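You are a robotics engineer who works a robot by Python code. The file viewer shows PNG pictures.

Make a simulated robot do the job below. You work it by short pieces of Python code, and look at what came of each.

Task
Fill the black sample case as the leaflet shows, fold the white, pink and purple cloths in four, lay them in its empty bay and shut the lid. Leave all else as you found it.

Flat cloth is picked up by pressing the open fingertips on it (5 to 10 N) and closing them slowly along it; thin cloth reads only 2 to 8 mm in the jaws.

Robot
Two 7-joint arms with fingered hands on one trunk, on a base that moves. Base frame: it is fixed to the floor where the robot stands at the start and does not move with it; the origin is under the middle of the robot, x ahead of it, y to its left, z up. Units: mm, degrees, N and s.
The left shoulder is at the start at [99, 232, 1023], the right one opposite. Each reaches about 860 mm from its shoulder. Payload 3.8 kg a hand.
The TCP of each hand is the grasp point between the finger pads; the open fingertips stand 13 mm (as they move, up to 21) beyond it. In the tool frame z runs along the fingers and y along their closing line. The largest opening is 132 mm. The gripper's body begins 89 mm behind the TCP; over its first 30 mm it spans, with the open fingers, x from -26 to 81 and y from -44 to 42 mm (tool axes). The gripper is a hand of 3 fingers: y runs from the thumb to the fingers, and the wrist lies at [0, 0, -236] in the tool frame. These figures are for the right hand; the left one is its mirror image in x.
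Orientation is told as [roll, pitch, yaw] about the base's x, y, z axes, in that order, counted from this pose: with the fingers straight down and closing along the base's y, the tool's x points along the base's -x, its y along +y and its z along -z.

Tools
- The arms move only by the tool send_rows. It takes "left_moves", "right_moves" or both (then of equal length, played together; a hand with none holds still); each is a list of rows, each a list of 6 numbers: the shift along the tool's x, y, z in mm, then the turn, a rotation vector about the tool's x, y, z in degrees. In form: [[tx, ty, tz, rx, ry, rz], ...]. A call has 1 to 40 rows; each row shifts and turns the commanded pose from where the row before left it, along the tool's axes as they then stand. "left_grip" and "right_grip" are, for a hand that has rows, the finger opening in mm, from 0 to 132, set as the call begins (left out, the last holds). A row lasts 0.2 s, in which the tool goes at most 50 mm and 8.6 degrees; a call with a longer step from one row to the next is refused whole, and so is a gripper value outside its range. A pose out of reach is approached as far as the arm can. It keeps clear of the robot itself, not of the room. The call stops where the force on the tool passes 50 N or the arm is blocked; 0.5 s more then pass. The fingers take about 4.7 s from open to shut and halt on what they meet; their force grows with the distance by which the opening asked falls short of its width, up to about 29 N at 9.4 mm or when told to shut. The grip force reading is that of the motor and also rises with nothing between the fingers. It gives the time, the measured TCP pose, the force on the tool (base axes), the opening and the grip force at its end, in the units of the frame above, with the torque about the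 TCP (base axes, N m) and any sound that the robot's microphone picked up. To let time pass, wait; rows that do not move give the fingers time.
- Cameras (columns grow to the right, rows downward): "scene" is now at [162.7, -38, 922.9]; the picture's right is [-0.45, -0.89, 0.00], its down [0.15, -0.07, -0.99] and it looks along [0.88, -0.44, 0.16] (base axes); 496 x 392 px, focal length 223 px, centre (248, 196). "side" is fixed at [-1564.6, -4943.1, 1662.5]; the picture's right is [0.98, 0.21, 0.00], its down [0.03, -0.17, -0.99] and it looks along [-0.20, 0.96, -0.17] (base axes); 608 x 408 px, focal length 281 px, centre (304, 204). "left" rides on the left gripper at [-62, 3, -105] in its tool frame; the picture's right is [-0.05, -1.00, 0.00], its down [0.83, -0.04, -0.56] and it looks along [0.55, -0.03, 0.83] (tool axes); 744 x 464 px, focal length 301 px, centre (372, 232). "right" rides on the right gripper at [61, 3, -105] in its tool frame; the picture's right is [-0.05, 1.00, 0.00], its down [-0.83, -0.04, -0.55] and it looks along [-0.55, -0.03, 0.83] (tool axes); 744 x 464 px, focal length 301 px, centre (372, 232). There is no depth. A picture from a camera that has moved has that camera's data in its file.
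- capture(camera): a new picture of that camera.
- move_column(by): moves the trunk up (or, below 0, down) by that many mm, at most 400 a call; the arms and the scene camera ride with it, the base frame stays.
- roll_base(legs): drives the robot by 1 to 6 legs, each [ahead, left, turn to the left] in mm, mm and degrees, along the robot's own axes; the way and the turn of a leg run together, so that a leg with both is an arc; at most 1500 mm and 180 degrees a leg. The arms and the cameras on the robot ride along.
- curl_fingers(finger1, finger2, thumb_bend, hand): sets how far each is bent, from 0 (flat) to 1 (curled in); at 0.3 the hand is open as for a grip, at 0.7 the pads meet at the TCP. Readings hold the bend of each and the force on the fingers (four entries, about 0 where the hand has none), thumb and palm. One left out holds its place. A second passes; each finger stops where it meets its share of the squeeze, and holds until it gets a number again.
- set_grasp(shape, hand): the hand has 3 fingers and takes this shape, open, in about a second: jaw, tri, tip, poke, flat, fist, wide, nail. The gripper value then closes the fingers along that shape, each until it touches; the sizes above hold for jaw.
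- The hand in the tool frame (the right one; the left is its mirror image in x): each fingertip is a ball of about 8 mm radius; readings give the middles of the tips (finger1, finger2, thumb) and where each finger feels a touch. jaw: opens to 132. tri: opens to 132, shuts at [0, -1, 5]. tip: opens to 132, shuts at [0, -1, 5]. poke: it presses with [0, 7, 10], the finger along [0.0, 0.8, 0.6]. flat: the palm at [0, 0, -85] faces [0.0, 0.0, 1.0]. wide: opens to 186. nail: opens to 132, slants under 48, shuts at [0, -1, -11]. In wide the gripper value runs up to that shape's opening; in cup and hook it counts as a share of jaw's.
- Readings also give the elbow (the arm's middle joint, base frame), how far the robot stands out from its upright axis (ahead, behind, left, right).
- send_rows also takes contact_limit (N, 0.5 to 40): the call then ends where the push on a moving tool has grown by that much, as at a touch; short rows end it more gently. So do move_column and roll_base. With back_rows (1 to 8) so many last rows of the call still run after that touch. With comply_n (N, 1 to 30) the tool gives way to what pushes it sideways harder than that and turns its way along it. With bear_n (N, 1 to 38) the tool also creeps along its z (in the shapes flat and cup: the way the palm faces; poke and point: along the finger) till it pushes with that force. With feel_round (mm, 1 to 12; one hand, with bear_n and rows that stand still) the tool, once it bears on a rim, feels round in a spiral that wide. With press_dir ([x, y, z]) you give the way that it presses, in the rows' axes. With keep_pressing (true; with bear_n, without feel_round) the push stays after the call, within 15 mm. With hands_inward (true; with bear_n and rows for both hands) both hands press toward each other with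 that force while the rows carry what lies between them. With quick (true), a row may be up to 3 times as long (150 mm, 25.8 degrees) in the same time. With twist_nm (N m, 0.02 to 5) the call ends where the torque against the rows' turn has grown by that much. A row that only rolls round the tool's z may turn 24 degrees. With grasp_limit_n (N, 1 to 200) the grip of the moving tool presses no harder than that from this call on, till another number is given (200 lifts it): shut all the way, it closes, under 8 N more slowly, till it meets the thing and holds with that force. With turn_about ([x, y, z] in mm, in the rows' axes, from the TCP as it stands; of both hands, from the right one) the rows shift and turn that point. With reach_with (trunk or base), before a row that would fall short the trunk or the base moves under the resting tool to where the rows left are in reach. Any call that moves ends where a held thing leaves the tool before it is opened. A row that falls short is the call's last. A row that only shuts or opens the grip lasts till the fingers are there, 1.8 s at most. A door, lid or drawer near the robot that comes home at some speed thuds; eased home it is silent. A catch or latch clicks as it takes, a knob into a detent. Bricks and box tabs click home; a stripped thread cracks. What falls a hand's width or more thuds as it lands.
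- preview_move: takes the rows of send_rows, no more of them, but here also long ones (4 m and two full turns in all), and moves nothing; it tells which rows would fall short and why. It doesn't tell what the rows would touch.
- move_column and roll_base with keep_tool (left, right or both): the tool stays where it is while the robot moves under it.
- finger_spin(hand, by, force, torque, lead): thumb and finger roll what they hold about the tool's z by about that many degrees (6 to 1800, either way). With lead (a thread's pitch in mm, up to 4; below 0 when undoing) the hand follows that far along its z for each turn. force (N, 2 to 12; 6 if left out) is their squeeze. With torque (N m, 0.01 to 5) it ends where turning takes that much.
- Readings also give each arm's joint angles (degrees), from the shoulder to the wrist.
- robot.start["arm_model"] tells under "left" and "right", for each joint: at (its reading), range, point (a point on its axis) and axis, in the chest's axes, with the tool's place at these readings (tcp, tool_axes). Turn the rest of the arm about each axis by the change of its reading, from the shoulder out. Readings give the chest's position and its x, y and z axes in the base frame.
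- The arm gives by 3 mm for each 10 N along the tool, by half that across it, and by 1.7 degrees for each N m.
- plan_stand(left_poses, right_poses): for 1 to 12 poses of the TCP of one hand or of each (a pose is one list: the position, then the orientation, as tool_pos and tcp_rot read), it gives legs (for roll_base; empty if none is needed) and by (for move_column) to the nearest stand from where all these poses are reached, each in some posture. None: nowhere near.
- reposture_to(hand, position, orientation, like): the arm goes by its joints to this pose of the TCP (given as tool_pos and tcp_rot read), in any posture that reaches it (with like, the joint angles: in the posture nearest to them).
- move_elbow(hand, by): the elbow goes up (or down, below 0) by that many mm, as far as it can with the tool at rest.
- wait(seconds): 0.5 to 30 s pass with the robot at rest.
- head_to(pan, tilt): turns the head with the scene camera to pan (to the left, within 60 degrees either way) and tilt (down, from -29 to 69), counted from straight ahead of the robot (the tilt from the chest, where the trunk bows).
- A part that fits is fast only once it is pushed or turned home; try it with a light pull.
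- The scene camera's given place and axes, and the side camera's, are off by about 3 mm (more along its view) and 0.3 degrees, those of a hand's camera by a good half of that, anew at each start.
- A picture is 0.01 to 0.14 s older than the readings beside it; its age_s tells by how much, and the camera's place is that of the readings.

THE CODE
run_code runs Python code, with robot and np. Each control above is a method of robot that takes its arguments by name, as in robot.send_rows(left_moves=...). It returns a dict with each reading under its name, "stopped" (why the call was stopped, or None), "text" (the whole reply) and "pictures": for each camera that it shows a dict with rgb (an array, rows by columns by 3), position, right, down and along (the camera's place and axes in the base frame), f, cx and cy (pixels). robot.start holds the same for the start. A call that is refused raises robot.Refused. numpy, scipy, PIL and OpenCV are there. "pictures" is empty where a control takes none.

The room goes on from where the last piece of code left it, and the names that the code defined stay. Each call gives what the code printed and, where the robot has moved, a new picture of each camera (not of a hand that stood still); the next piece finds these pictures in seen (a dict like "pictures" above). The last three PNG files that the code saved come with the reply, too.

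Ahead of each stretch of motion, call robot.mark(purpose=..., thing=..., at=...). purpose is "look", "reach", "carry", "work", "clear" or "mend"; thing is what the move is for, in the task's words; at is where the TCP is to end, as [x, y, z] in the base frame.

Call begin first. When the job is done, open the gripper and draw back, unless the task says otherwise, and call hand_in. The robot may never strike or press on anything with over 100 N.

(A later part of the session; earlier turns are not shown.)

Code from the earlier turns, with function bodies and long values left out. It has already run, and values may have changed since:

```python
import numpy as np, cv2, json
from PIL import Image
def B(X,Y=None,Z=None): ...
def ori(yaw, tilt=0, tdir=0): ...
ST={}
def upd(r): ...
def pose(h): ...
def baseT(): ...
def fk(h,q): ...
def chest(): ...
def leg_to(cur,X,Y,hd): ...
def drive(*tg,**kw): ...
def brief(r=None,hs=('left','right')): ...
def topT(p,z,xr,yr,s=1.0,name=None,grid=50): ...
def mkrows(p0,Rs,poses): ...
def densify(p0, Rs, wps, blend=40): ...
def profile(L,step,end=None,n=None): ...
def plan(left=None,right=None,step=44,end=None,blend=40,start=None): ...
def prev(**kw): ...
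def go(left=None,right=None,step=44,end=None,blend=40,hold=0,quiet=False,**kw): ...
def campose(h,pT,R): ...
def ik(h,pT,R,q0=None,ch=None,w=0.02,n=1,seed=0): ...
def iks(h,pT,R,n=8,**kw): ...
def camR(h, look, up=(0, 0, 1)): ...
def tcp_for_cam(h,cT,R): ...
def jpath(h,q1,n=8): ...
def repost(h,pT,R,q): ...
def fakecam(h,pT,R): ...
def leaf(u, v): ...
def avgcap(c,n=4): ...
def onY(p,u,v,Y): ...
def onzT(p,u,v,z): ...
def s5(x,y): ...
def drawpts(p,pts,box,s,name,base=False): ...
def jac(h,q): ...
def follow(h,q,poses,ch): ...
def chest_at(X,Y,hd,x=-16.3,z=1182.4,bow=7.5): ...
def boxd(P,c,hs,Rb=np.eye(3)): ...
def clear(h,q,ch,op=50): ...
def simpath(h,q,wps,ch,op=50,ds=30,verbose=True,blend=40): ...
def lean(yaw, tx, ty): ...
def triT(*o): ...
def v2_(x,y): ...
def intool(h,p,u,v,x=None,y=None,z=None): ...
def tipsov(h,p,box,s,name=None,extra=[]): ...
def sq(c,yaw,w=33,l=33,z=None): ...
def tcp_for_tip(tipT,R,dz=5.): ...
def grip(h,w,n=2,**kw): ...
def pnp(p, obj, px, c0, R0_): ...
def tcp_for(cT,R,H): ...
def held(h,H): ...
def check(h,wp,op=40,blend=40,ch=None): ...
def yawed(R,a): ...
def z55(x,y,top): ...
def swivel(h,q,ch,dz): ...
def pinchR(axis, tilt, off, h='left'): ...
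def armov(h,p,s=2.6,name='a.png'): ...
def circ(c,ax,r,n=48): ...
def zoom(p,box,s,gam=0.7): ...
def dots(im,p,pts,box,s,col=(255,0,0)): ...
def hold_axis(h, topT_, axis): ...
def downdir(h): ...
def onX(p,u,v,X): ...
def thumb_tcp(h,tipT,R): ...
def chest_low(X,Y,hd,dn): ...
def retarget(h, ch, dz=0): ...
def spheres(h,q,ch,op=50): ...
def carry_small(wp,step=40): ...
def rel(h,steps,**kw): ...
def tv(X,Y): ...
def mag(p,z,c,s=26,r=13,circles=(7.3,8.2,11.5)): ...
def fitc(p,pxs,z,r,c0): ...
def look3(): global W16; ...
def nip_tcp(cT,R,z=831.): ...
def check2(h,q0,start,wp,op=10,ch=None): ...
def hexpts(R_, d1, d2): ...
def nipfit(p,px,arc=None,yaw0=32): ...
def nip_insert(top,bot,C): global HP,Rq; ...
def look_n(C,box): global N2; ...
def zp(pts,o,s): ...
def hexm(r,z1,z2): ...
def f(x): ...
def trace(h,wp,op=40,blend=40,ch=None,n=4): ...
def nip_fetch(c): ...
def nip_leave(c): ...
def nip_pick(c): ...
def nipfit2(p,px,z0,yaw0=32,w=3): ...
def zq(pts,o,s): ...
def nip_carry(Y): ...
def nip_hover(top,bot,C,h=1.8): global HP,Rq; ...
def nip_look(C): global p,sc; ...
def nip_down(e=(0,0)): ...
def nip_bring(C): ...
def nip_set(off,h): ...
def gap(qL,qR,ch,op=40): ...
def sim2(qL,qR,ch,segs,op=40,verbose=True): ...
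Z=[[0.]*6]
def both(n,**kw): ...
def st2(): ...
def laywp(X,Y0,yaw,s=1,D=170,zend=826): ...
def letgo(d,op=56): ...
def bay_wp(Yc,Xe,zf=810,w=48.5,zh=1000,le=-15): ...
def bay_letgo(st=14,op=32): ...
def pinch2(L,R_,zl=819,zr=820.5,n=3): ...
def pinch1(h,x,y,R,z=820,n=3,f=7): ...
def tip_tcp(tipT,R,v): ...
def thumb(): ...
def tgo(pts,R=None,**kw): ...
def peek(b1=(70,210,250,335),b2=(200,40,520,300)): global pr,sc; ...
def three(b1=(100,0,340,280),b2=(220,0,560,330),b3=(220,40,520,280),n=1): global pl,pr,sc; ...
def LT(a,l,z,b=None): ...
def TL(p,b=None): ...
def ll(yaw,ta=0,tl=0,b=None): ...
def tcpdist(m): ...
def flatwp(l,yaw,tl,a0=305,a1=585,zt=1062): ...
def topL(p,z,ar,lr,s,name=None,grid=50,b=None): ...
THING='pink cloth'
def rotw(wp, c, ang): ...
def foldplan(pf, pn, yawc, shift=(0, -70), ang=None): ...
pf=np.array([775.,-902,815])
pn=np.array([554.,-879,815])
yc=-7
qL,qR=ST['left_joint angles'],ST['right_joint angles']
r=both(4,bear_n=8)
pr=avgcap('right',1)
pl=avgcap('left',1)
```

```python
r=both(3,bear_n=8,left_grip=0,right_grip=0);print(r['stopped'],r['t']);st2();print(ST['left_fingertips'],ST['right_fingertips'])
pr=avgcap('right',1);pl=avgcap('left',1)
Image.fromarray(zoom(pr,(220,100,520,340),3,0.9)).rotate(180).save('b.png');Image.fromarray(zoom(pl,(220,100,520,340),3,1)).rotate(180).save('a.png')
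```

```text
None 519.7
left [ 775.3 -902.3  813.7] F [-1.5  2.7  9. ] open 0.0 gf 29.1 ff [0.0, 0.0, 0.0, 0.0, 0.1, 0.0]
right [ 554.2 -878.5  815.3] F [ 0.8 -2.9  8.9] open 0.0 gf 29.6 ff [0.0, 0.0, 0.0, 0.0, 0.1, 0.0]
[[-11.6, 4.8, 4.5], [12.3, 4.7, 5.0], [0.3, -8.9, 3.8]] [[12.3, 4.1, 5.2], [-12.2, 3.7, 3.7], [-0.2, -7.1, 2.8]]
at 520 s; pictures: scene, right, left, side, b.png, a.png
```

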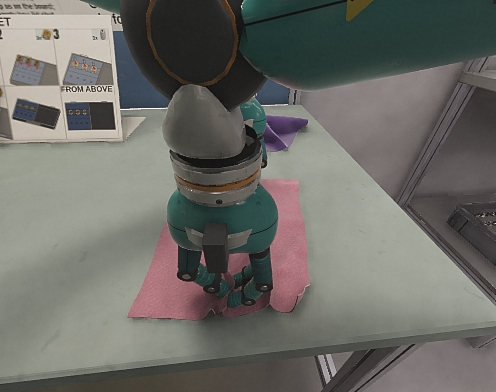

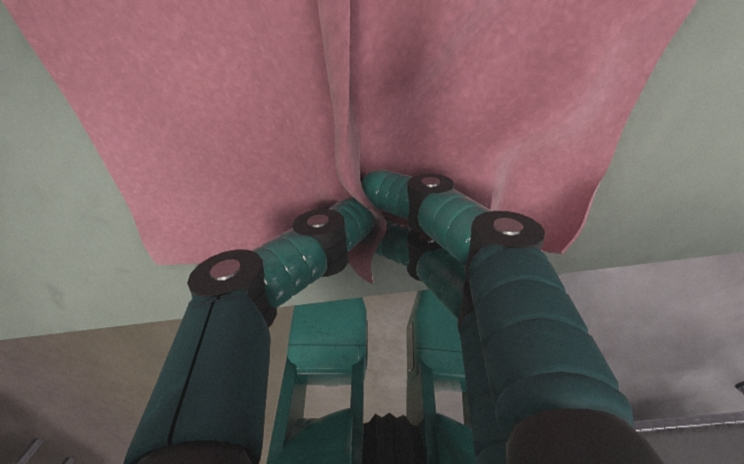

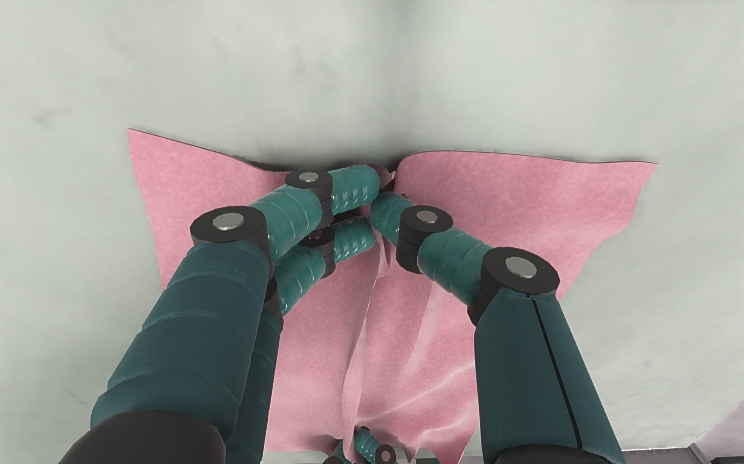

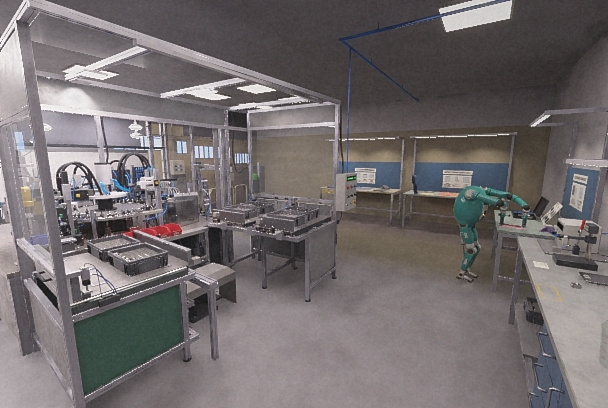

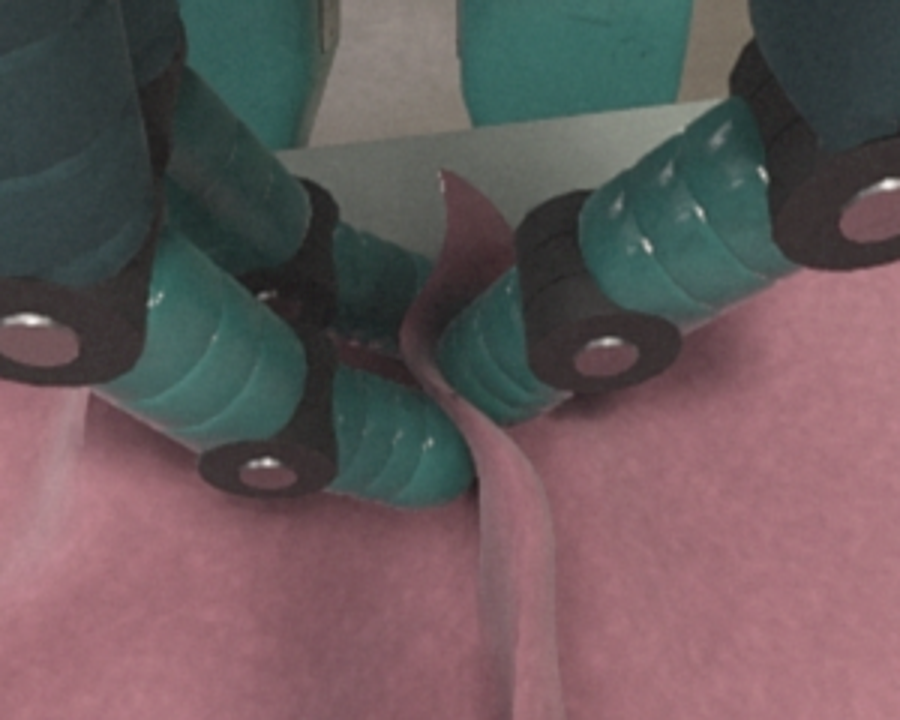

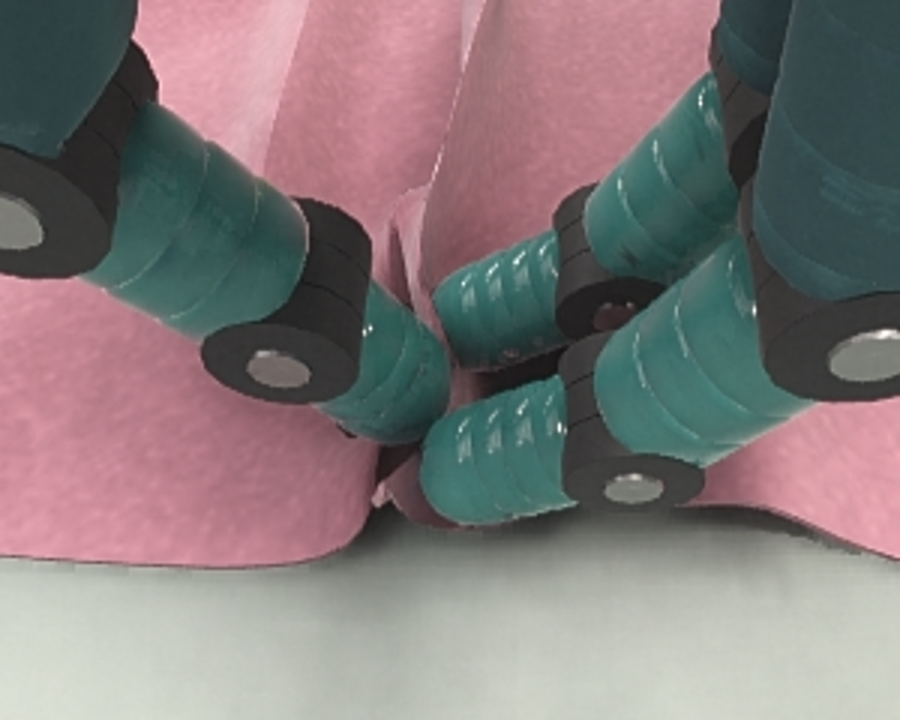

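```python
pl=avgcap('left',6)
Image.fromarray(zoom(pl,(320,135,450,300),6,1.0)).rotate(180).save('a.png')
Image.fromarray(zoom(pl,(280,250,500,464),4,1.6)).rotate(180).save('b.png')
```

```text
at 520 s; pictures: a.png, b.png
```

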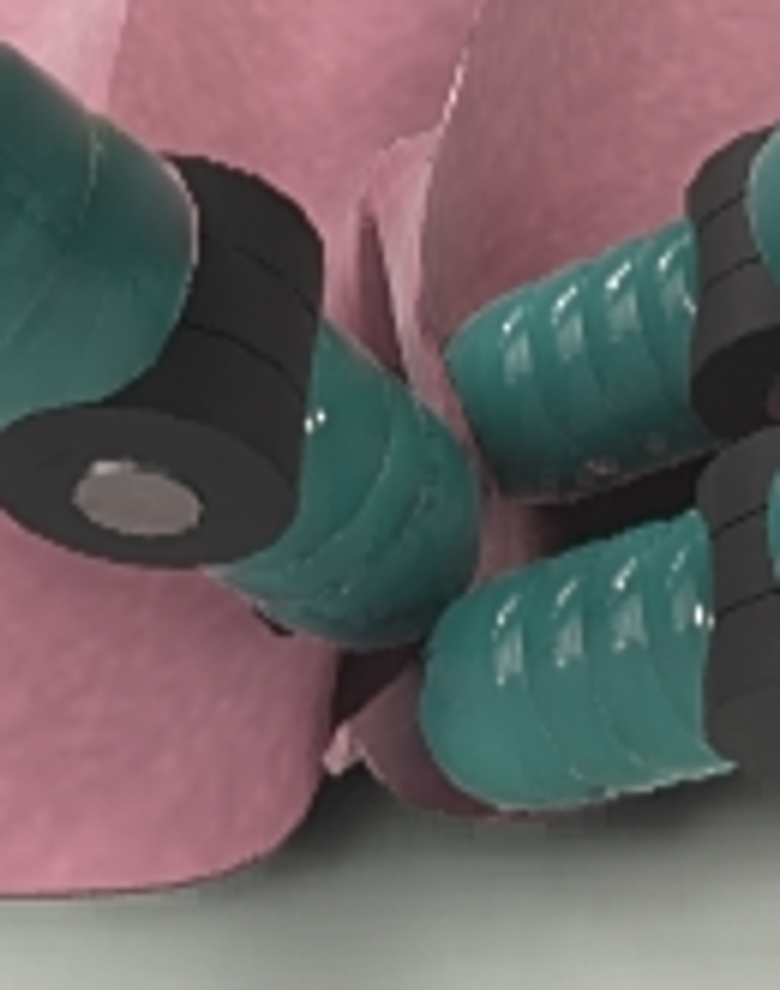

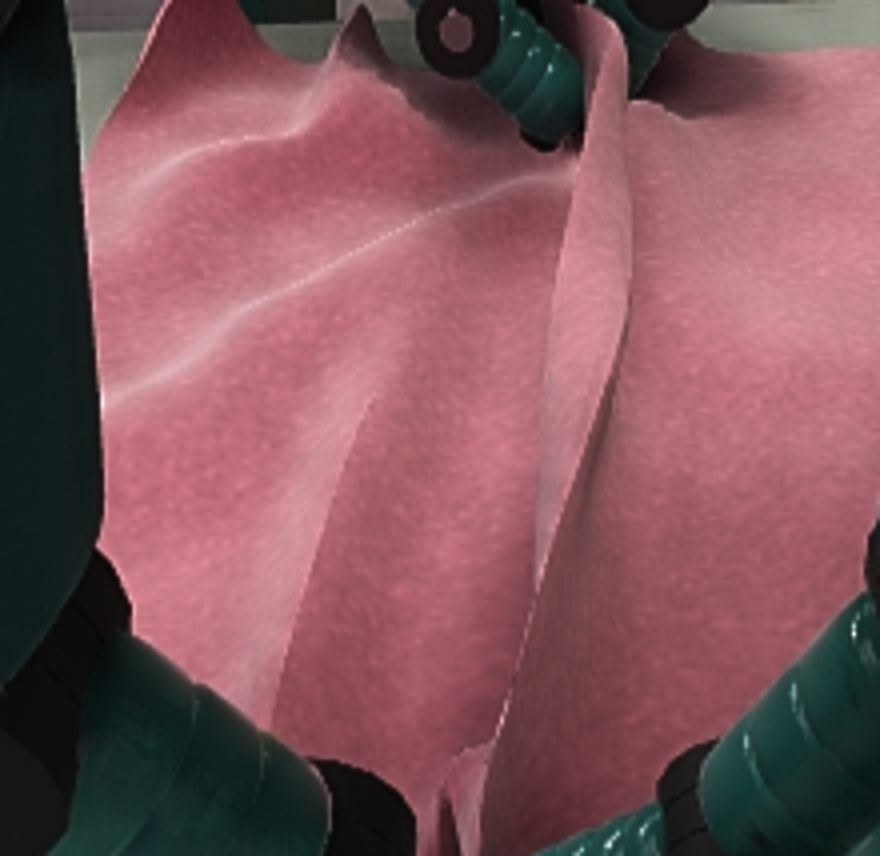

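```python
robot.mark(purpose="mend",thing=THING,at=list(B(pf)))
r=upd(robot.send_rows(left_moves=Z*2,left_grip=42));print(r['stopped'],r['t']);st2();print(ST['left_fingertips'])
pl=avgcap('left',3)
Image.fromarray(zoom(pl,(200,110,540,464),2.6,1.3)).rotate(180).save('a.png')
```

```text
None 523.0
left [ 777.8 -904.   823.3] F [-0.6  0.8 -1.2] open 33.5 gf 0.0 ff [0.1, 0.1, 0.0, 0.1, 0.0, 0.0]
right [ 555.1 -879.3  815.2] F [ 1.2 -0.6  2. ] open 0.0 gf 28.9 ff [0.0, 0.0, 0.0, 0.1, 0.0, 0.0]
[[-12.0, 24.4, 5.0], [12.4, 24.0, 5.1], [0.0, -25.0, 4.0]]
at 523 s; pictures: scene, left, side, a.png
```

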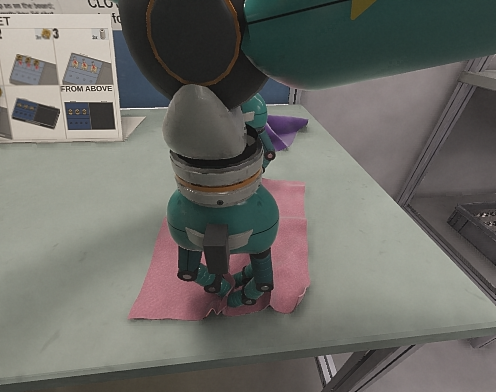

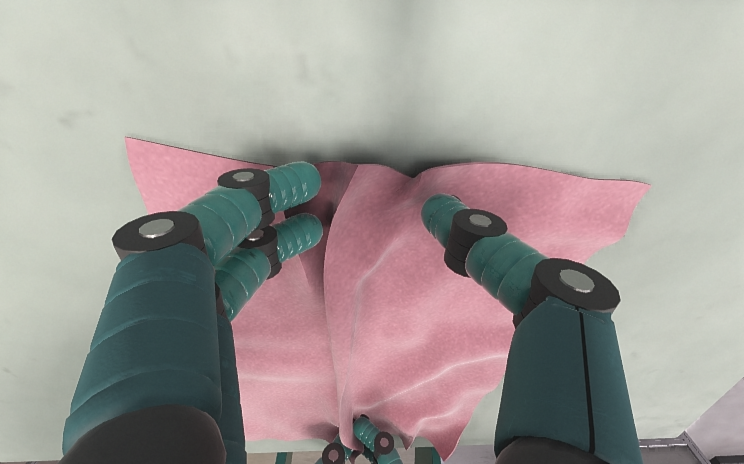

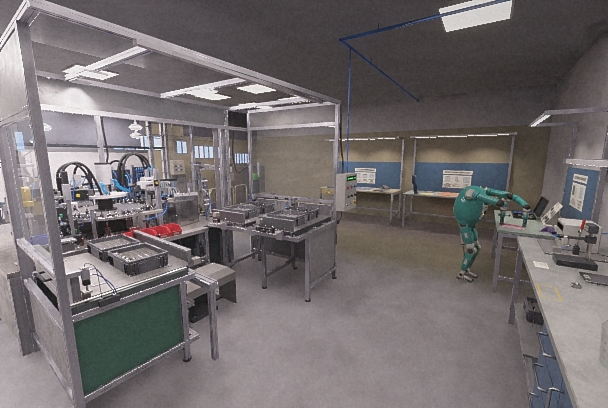

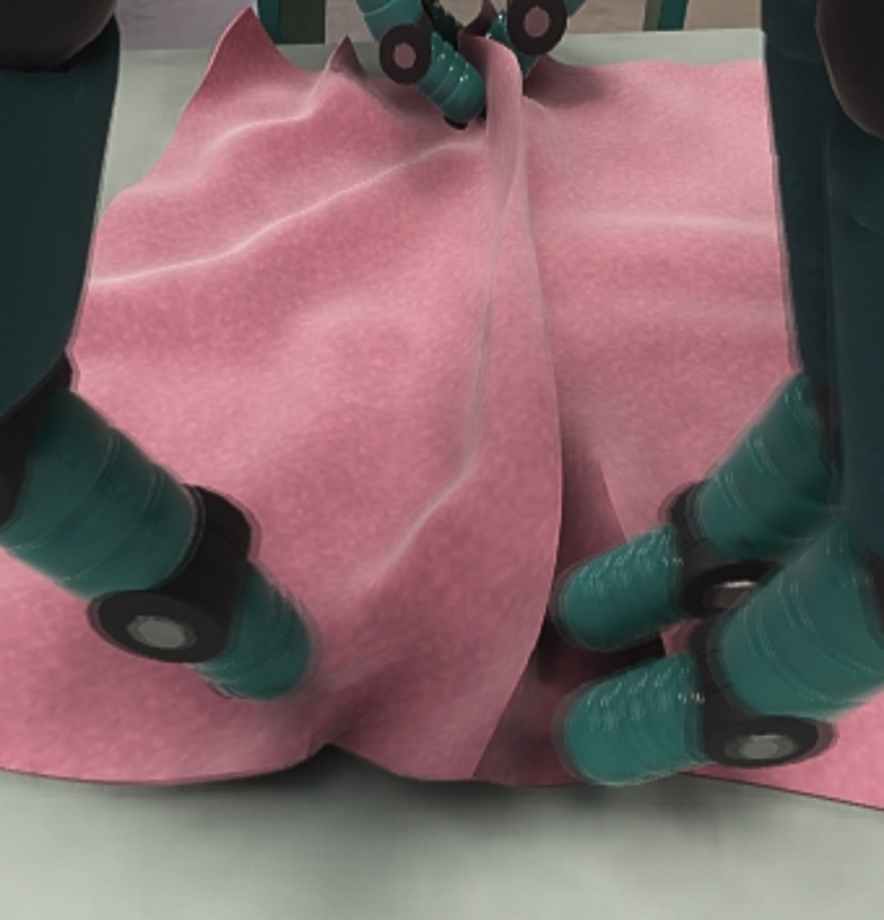

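```python
plA=pl
pf2=np.array([748.,-893,815])
robot.mark(purpose="mend",thing=THING,at=list(B(pf2)))
r=go(left=[((774,-901,833),ori(yc),6),((pf2[0],pf2[1],833),ori(yc))],step=10,quiet=True,left_grip=56);print(r['stopped']);st2()
pl=avgcap('left',3)
Image.fromarray(zoom(pl,(200,60,540,414),2.6,1.3)).rotate(180).save('a.png')
topT(pl,806,(520,850),(-1060,-740),2.6,'b.png')
```

```text
None
left [ 744.6 -890.8  818.9] F [-0.1  1.1 -0.8] open 55.2 gf 0.0 ff [0.1, 0.1, 0.0, 0.0, 0.0, 0.0]
right [ 555.9 -879.3  817.7] F [ 1.  -0.8 -1.1] open 0.0 gf 29.2 ff [0.0, 0.0, 0.0, 0.1, 0.0, 0.1]
at 525 s; pictures: scene, left, side, a.png, b.png
```

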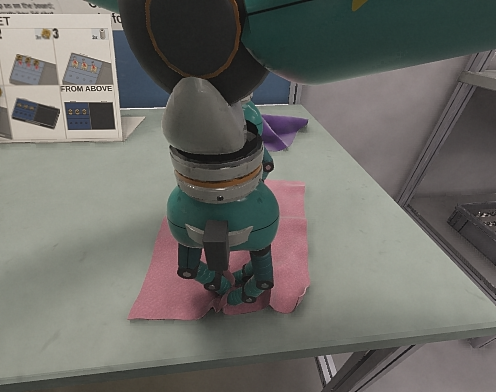

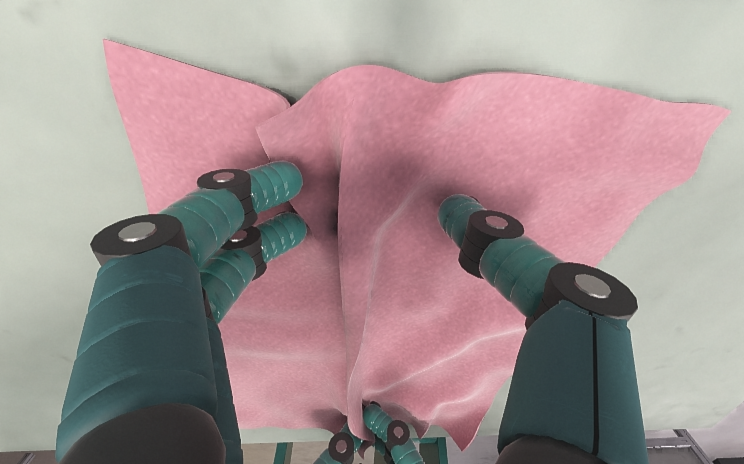

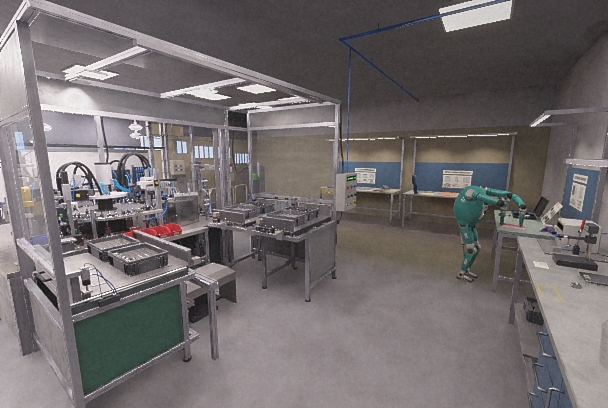

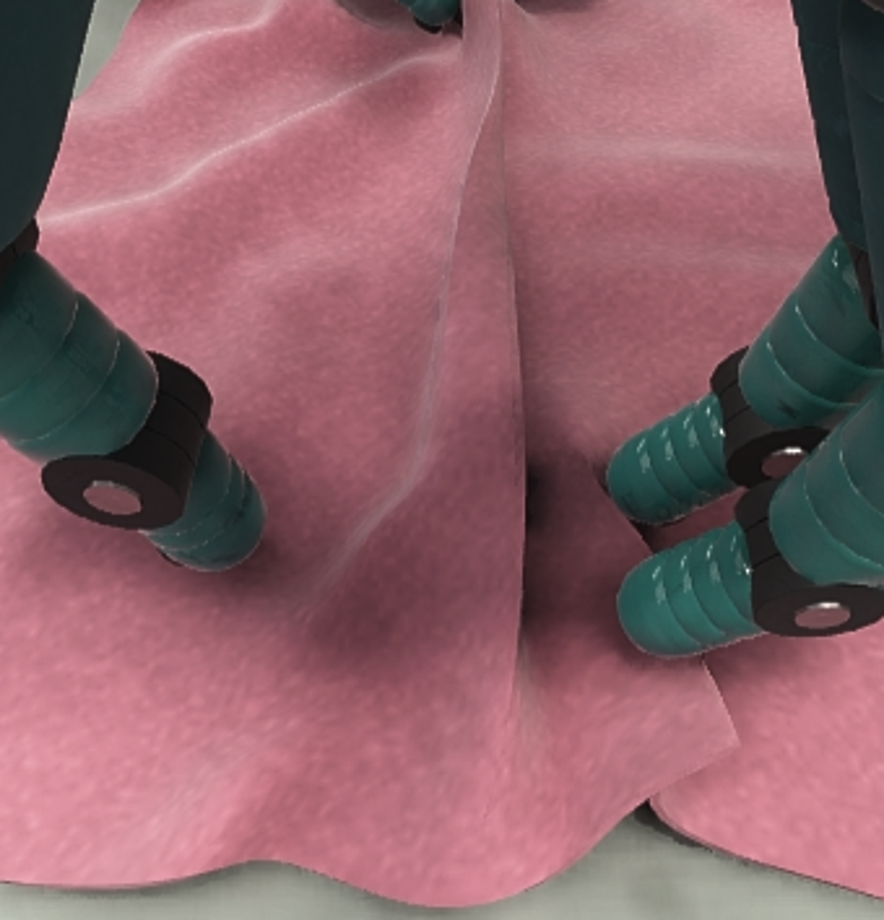

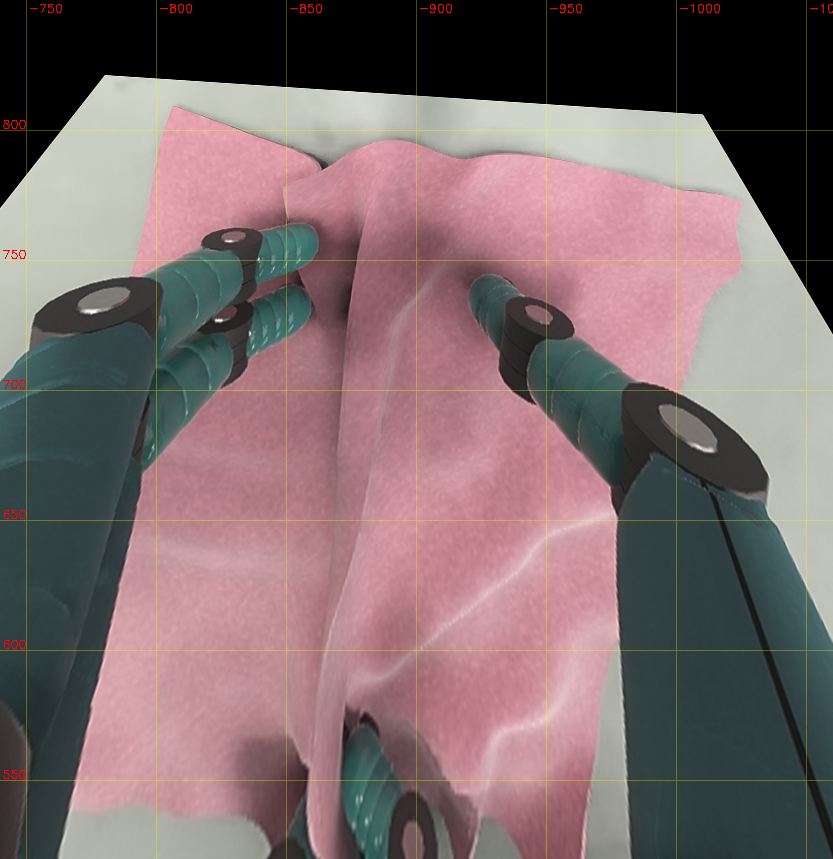

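```python
pf2=np.array([717.,-891,815])
robot.mark(purpose="mend",thing=THING,at=list(B(pf2)))
r=go(left=[((741,-891,829),ori(yc),5),((pf2[0]+3,pf2[1],829),ori(yc),5),((pf2[0],pf2[1],817),ori(yc))],step=10,quiet=True);print(r['stopped']);st2()
pl=avgcap('left',3)
Image.fromarray(zoom(pl,(200,0,540,354),2.6,1.3)).rotate(180).save('a.png')
topT(pl,806,(520,850),(-1060,-740),2.6,'b.png')
```

```text
None
left [ 716.9 -891.3  816.7] F [-0.4  1.2 -0.5] open 55.2 gf 0.1 ff [0.0, 0.0, 0.0, 0.1, 0.0, 0.0]
right [ 555.9 -879.2  817.7] F [ 0.9 -0.7 -1. ] open 0.0 gf 29.1 ff [0.0, 0.0, 0.0, 0.1, 0.1, 0.1]
at 527 s; pictures: scene, left, side, a.png, b.png
```

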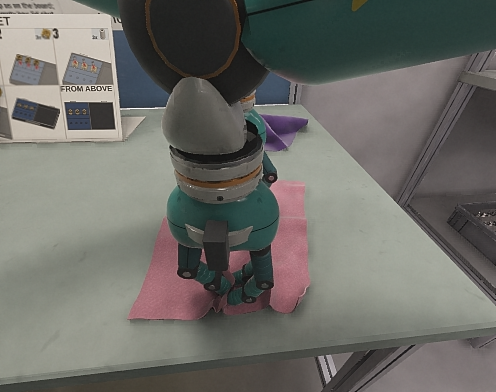

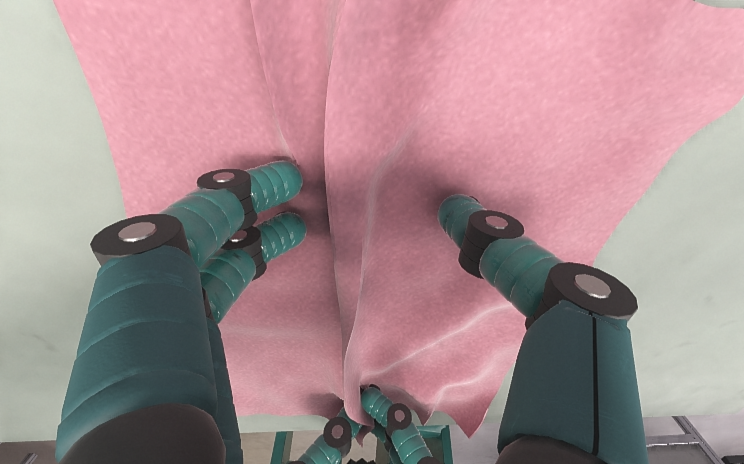

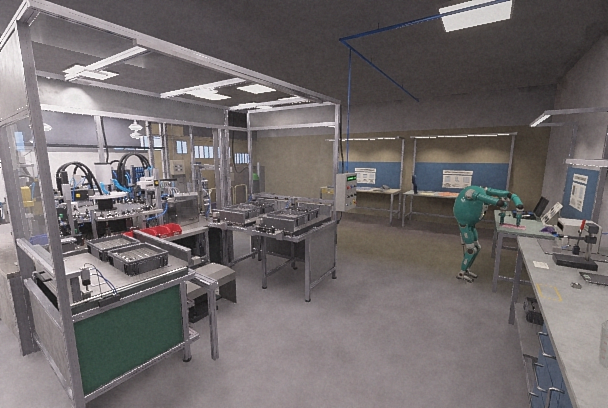

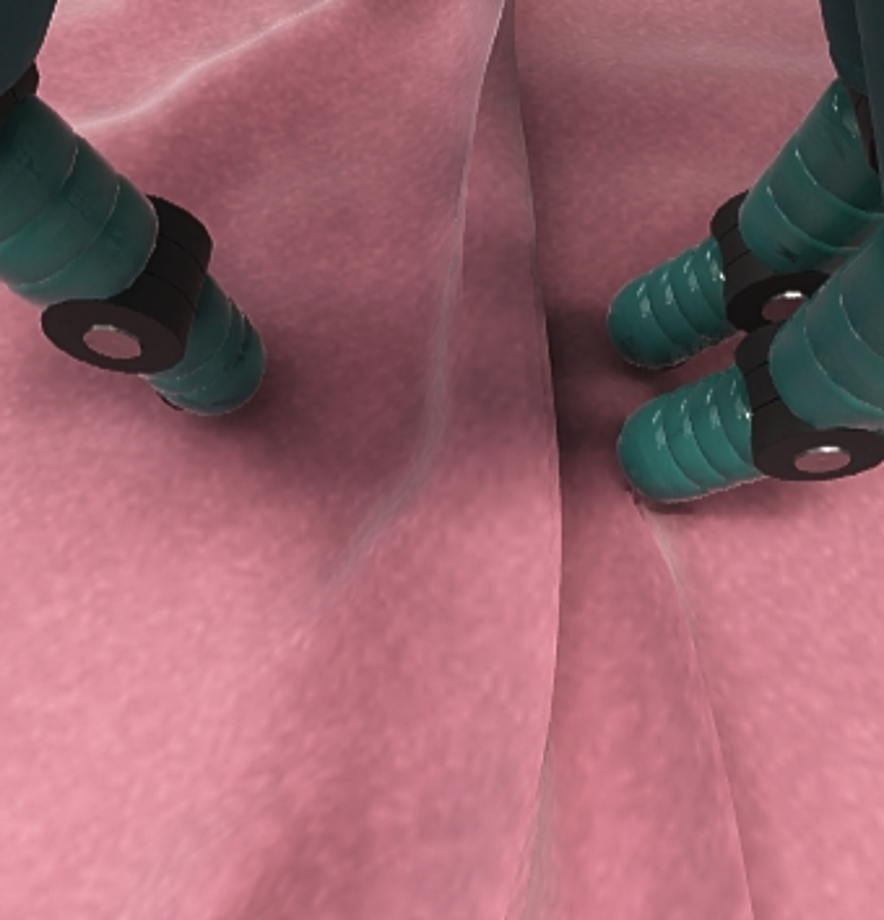

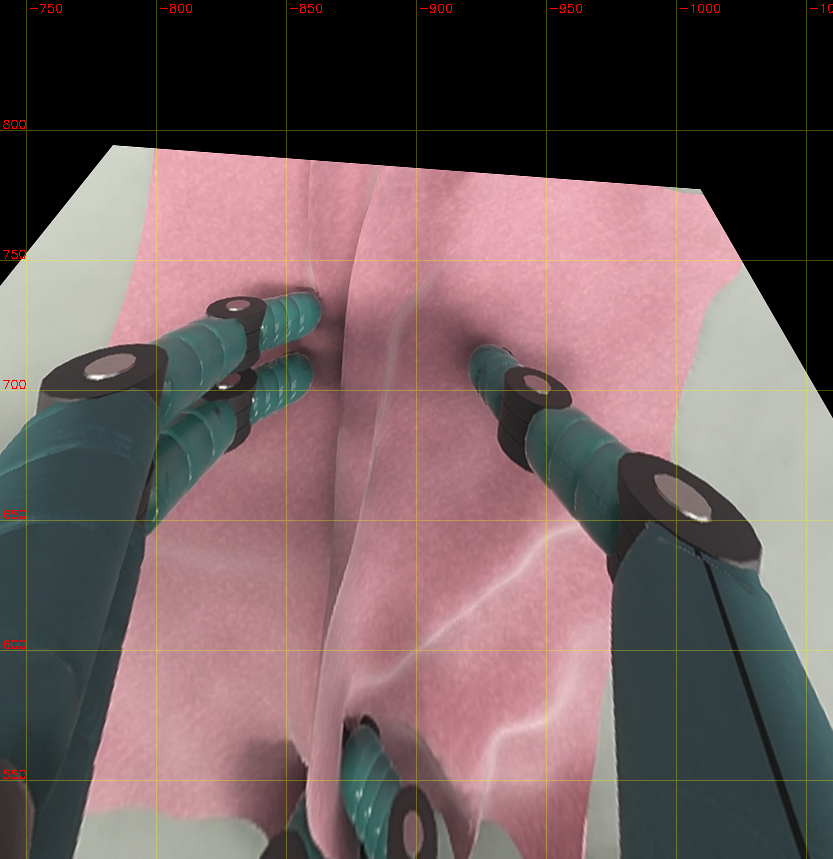

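```python
robot.mark(purpose="work",thing=THING,at=list(B(np.array([558.,-881,862]))))
r=rel('right',[(0,0,6),(0.5,-0.5,11),(1,-1,13),(1,-1,10),(0,0,5)]);print(r['stopped']);st2()
pl=avgcap('left',3)
Image.fromarray(zoom(pl,(200,60,540,464),2.3,1.3)).rotate(180).save('a.png')
```

```text
None
left [ 716.9 -891.5  816.6] F [-0.5  1.2 -0.9] open 55.2 gf 0.0 ff [0.0, 0.0, 0.0, 0.0, 0.1, 0.1]
right [ 559.5 -882.4  865.9] F [ 0.9 -0.9 -1.3] open 0.0 gf 28.7 ff [0.0, 0.1, 0.0, 0.0, 0.1, 0.0]
at 528 s; pictures: scene, right, side, a.png
```

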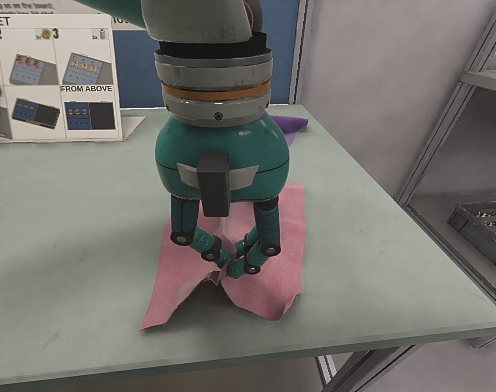

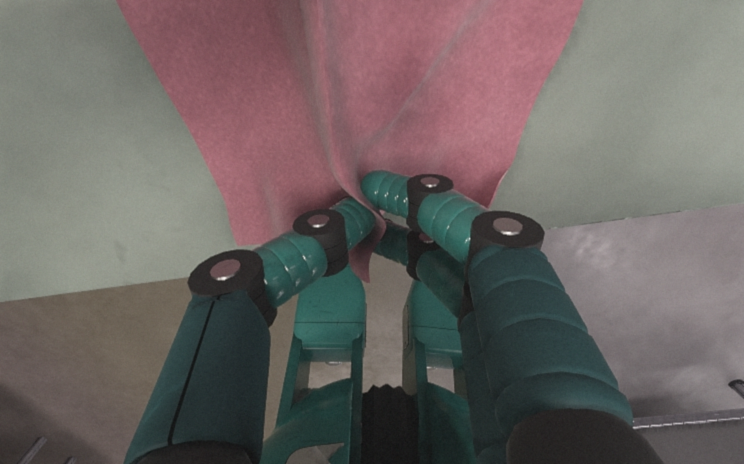

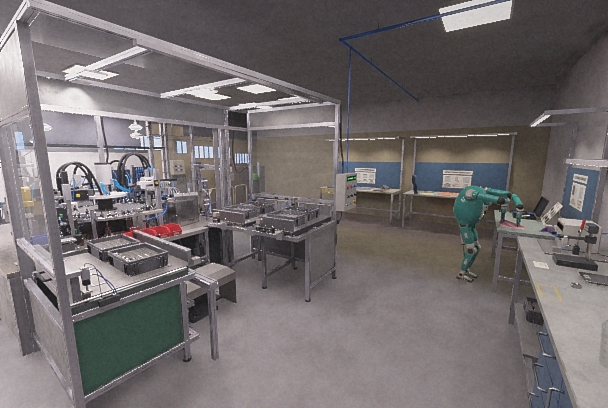

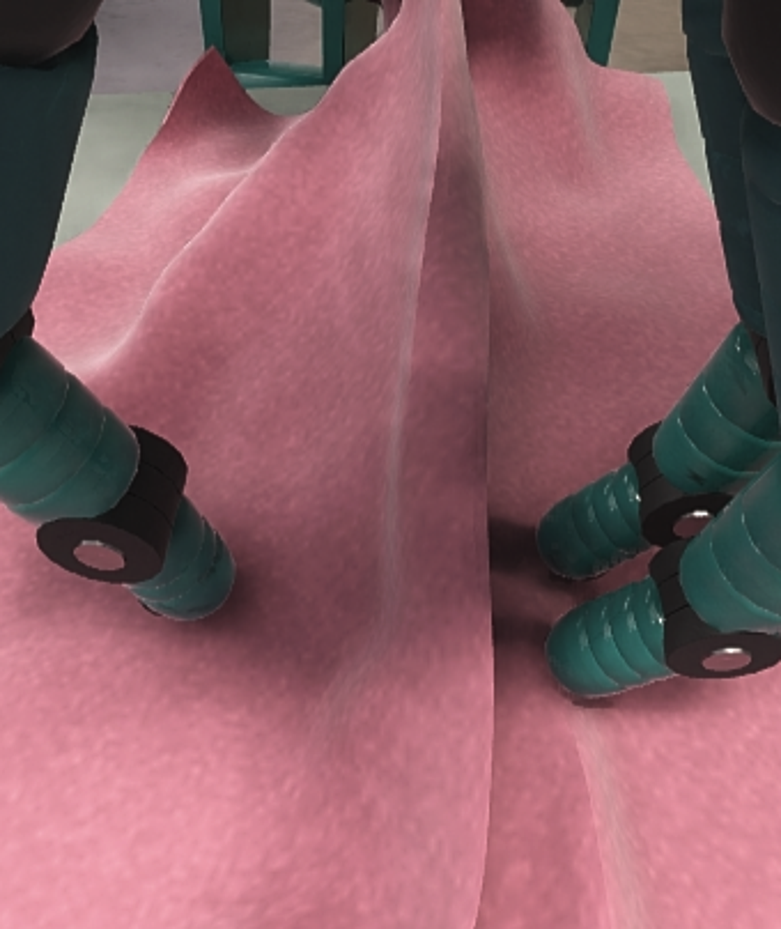

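```python
r=upd(robot.send_rows(left_moves=Z*1,left_grip=22));print(r['stopped']);st2()
pl=avgcap('left',2)
Image.fromarray(zoom(pl,(200,20,540,424),2.3,1.3)).rotate(180).save('a.png')
```

```text
None
left [ 719.5 -891.8  826.5] F [-0.5  1.3 -1. ] open 23.6 gf 0.1 ff [0.1, 0.1, 0.0, 0.0, 0.0, 0.0]
right [ 559.3 -882.   866.5] F [ 0.6 -1.  -0.9] open 0.0 gf 29.8 ff [0.0, 0.0, 0.1, 0.0, 0.0, 0.0]
at 531 s; pictures: scene, left, side, a.png
```

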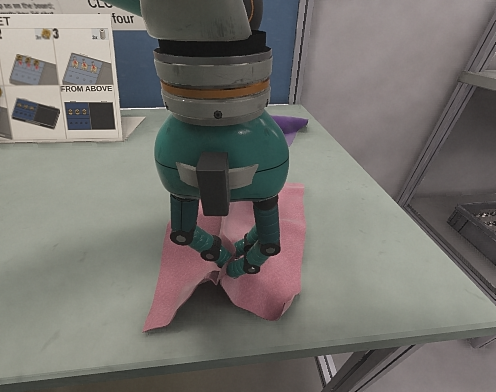

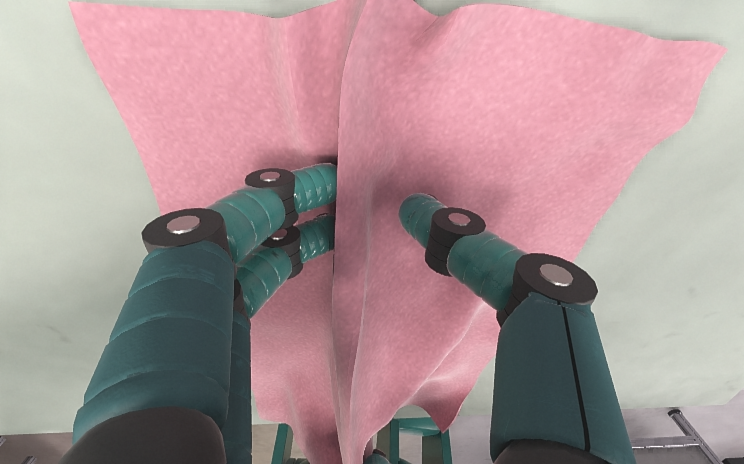

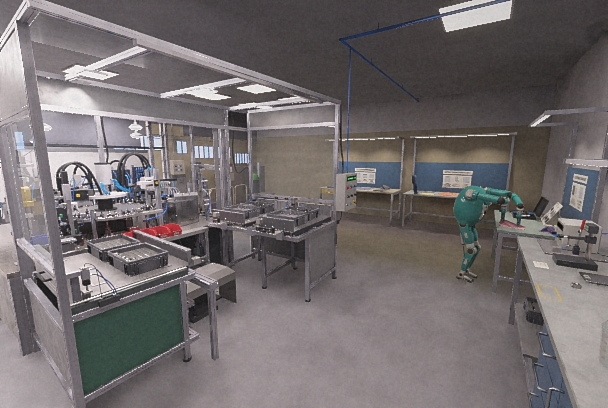

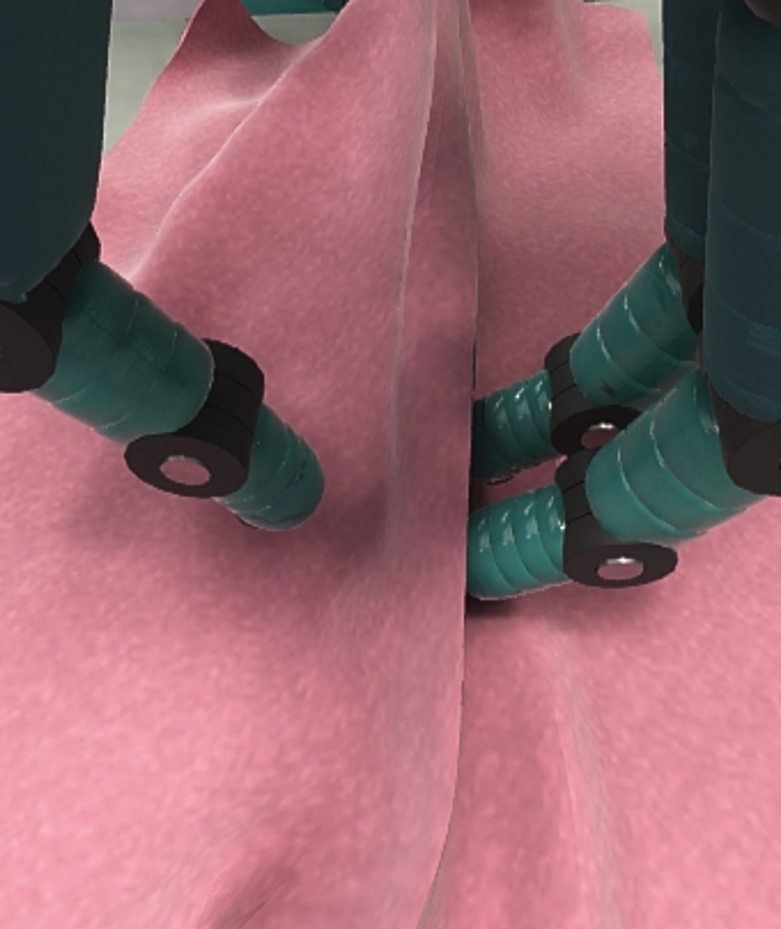

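```python
r=upd(robot.send_rows(left_moves=Z*1,left_grip=0));print(r['stopped']);st2();print(ST['left_fingertips'])
pl=avgcap('left',2)
Image.fromarray(zoom(pl,(200,0,540,404),2.3,1.3)).rotate(180).save('a.png')
```

```text
None
left [ 718.  -891.5  821.9] F [-0.8  1.3 -0.7] open 0.0 gf 29.0 ff [0.0, 0.1, 0.0, 0.0, 0.0, 0.1]
right [ 559.5 -882.2  866.3] F [ 0.9 -1.  -1.2] open 0.0 gf 28.8 ff [0.0, 0.0, 0.0, 0.0, 0.1, 0.1]
[[-11.2, 7.4, 5.6], [11.2, 4.8, 5.5], [-0.3, -9.9, 5.1]]
at 533 s; pictures: scene, left, side, a.png
```

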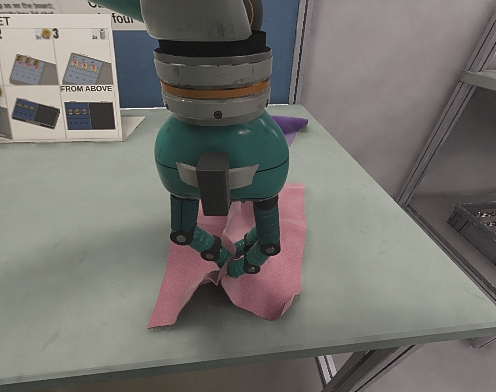

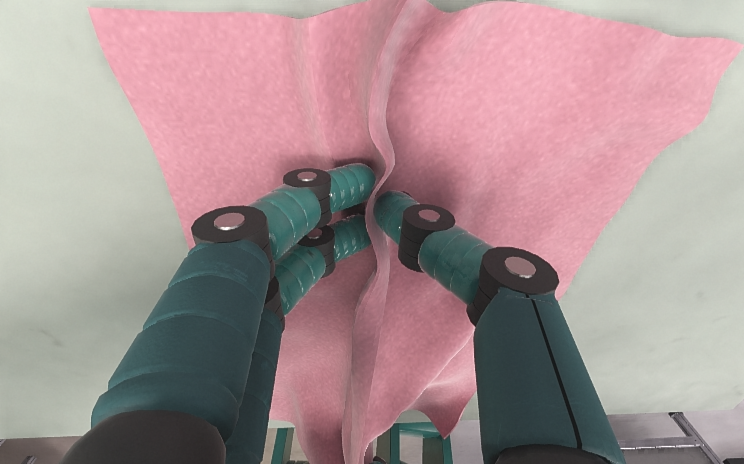

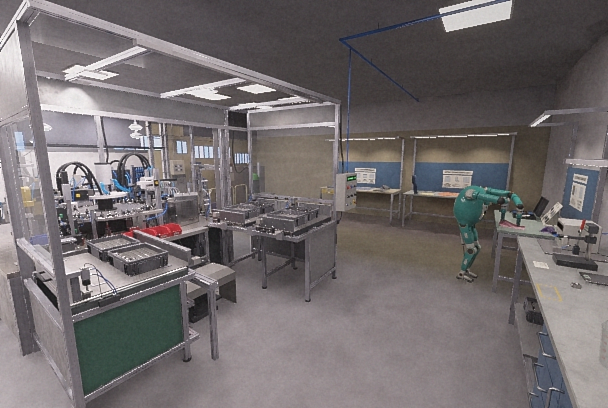

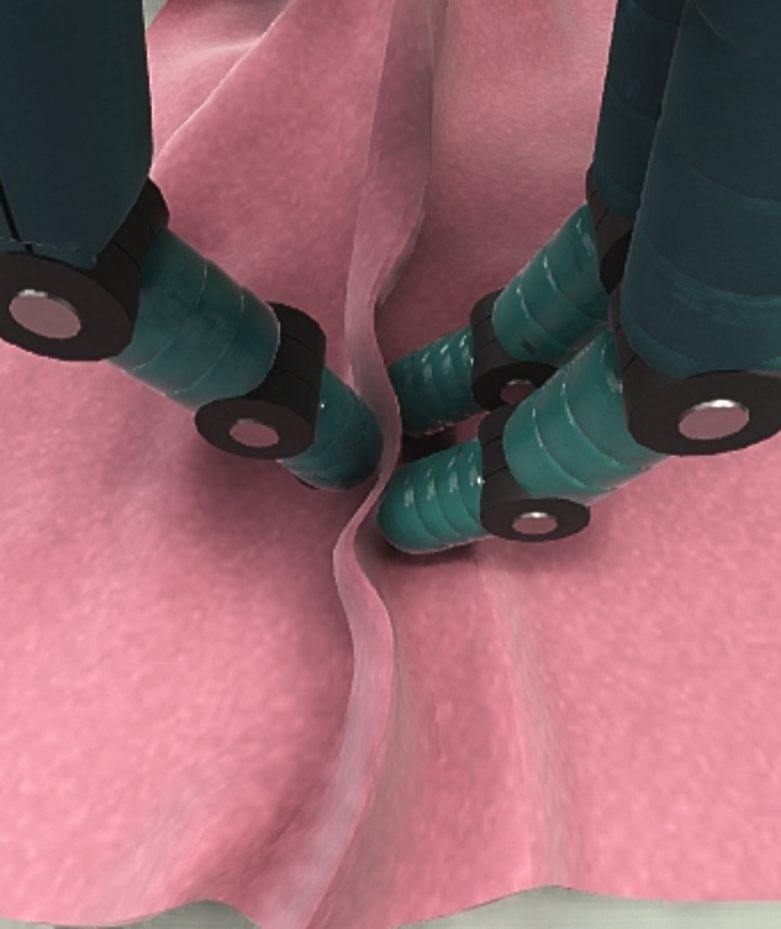

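```python
an=-10;u=np.array([np.cos(np.radians(an)),np.sin(np.radians(an))])
cR=np.array([570.,-940]);cL=cR+162*u
topR=(np.array([*cR,972.]),ori(180+an));topLf=(np.array([*cL,972.]),ori(an))
lift=([((718.5,-893,862),ori(yc),25),topLf],[((560,-884,884),ori(yc+180),15),topR])
lay=(rotw(laywp(cL[0],cL[1],0),cL,an),rotw(laywp(cR[0],cR[1],180),cR,an))
sim2(ST['left_joint angles'],ST['right_joint angles'],chest(),[lift,lay],10)
```

```text
gap (40, 'palm', 'cam')
   l err 0 mg 31 (33, 'table', 'fing') q [100  28 -83  70 -81  84 -25] elb [ 625 -689 1235]
   r err 0 mg 25 (70, 'table', 'fing') q [ 93  36 -72 111 -88  90  -1] elb [  485 -1227  1209]
gap (40, 'fore', 'fore')
   l err 0 mg 35 (9, 'table', 'fing') q [ 72  56 -79  85 -80  57 -48] elb [ 602 -495 1144]
   r err 0 mg 6 (9, 'table', 'fing') q [ 94 -17 -88  47 -95  94 -11] elb [ 480 -948 1130]
at 533 s; pictures: none, as the robot has not moved
```

```python
robot.mark(purpose="work",thing=THING,at=list(B(topLf[0])))
r=go(left=lift[0],right=lift[1],step=20,quiet=True);print(r['stopped']);st2()
sc=avgcap('scene',2);pl=avgcap('left',1);pr=avgcap('right',1)
Image.fromarray(zoom(sc,(180,60,420,340),3.2,0.9)).save('a.png')
```

```text
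None
left [ 731.5 -967.6  971.9] F [-0.4  1.2 -1.1] open 0.0 gf 28.9 ff [0.0, 0.0, 0.0, 0.0, 0.0, 0.0]
right [ 569.7 -940.1  971.8] F [ 0.9 -0.9 -0.9] open 0.0 gf 29.3 ff [0.1, 0.1, 0.1, 0.1, 0.1, 0.0]
at 537 s; pictures: scene, right, left, side, a.png
```

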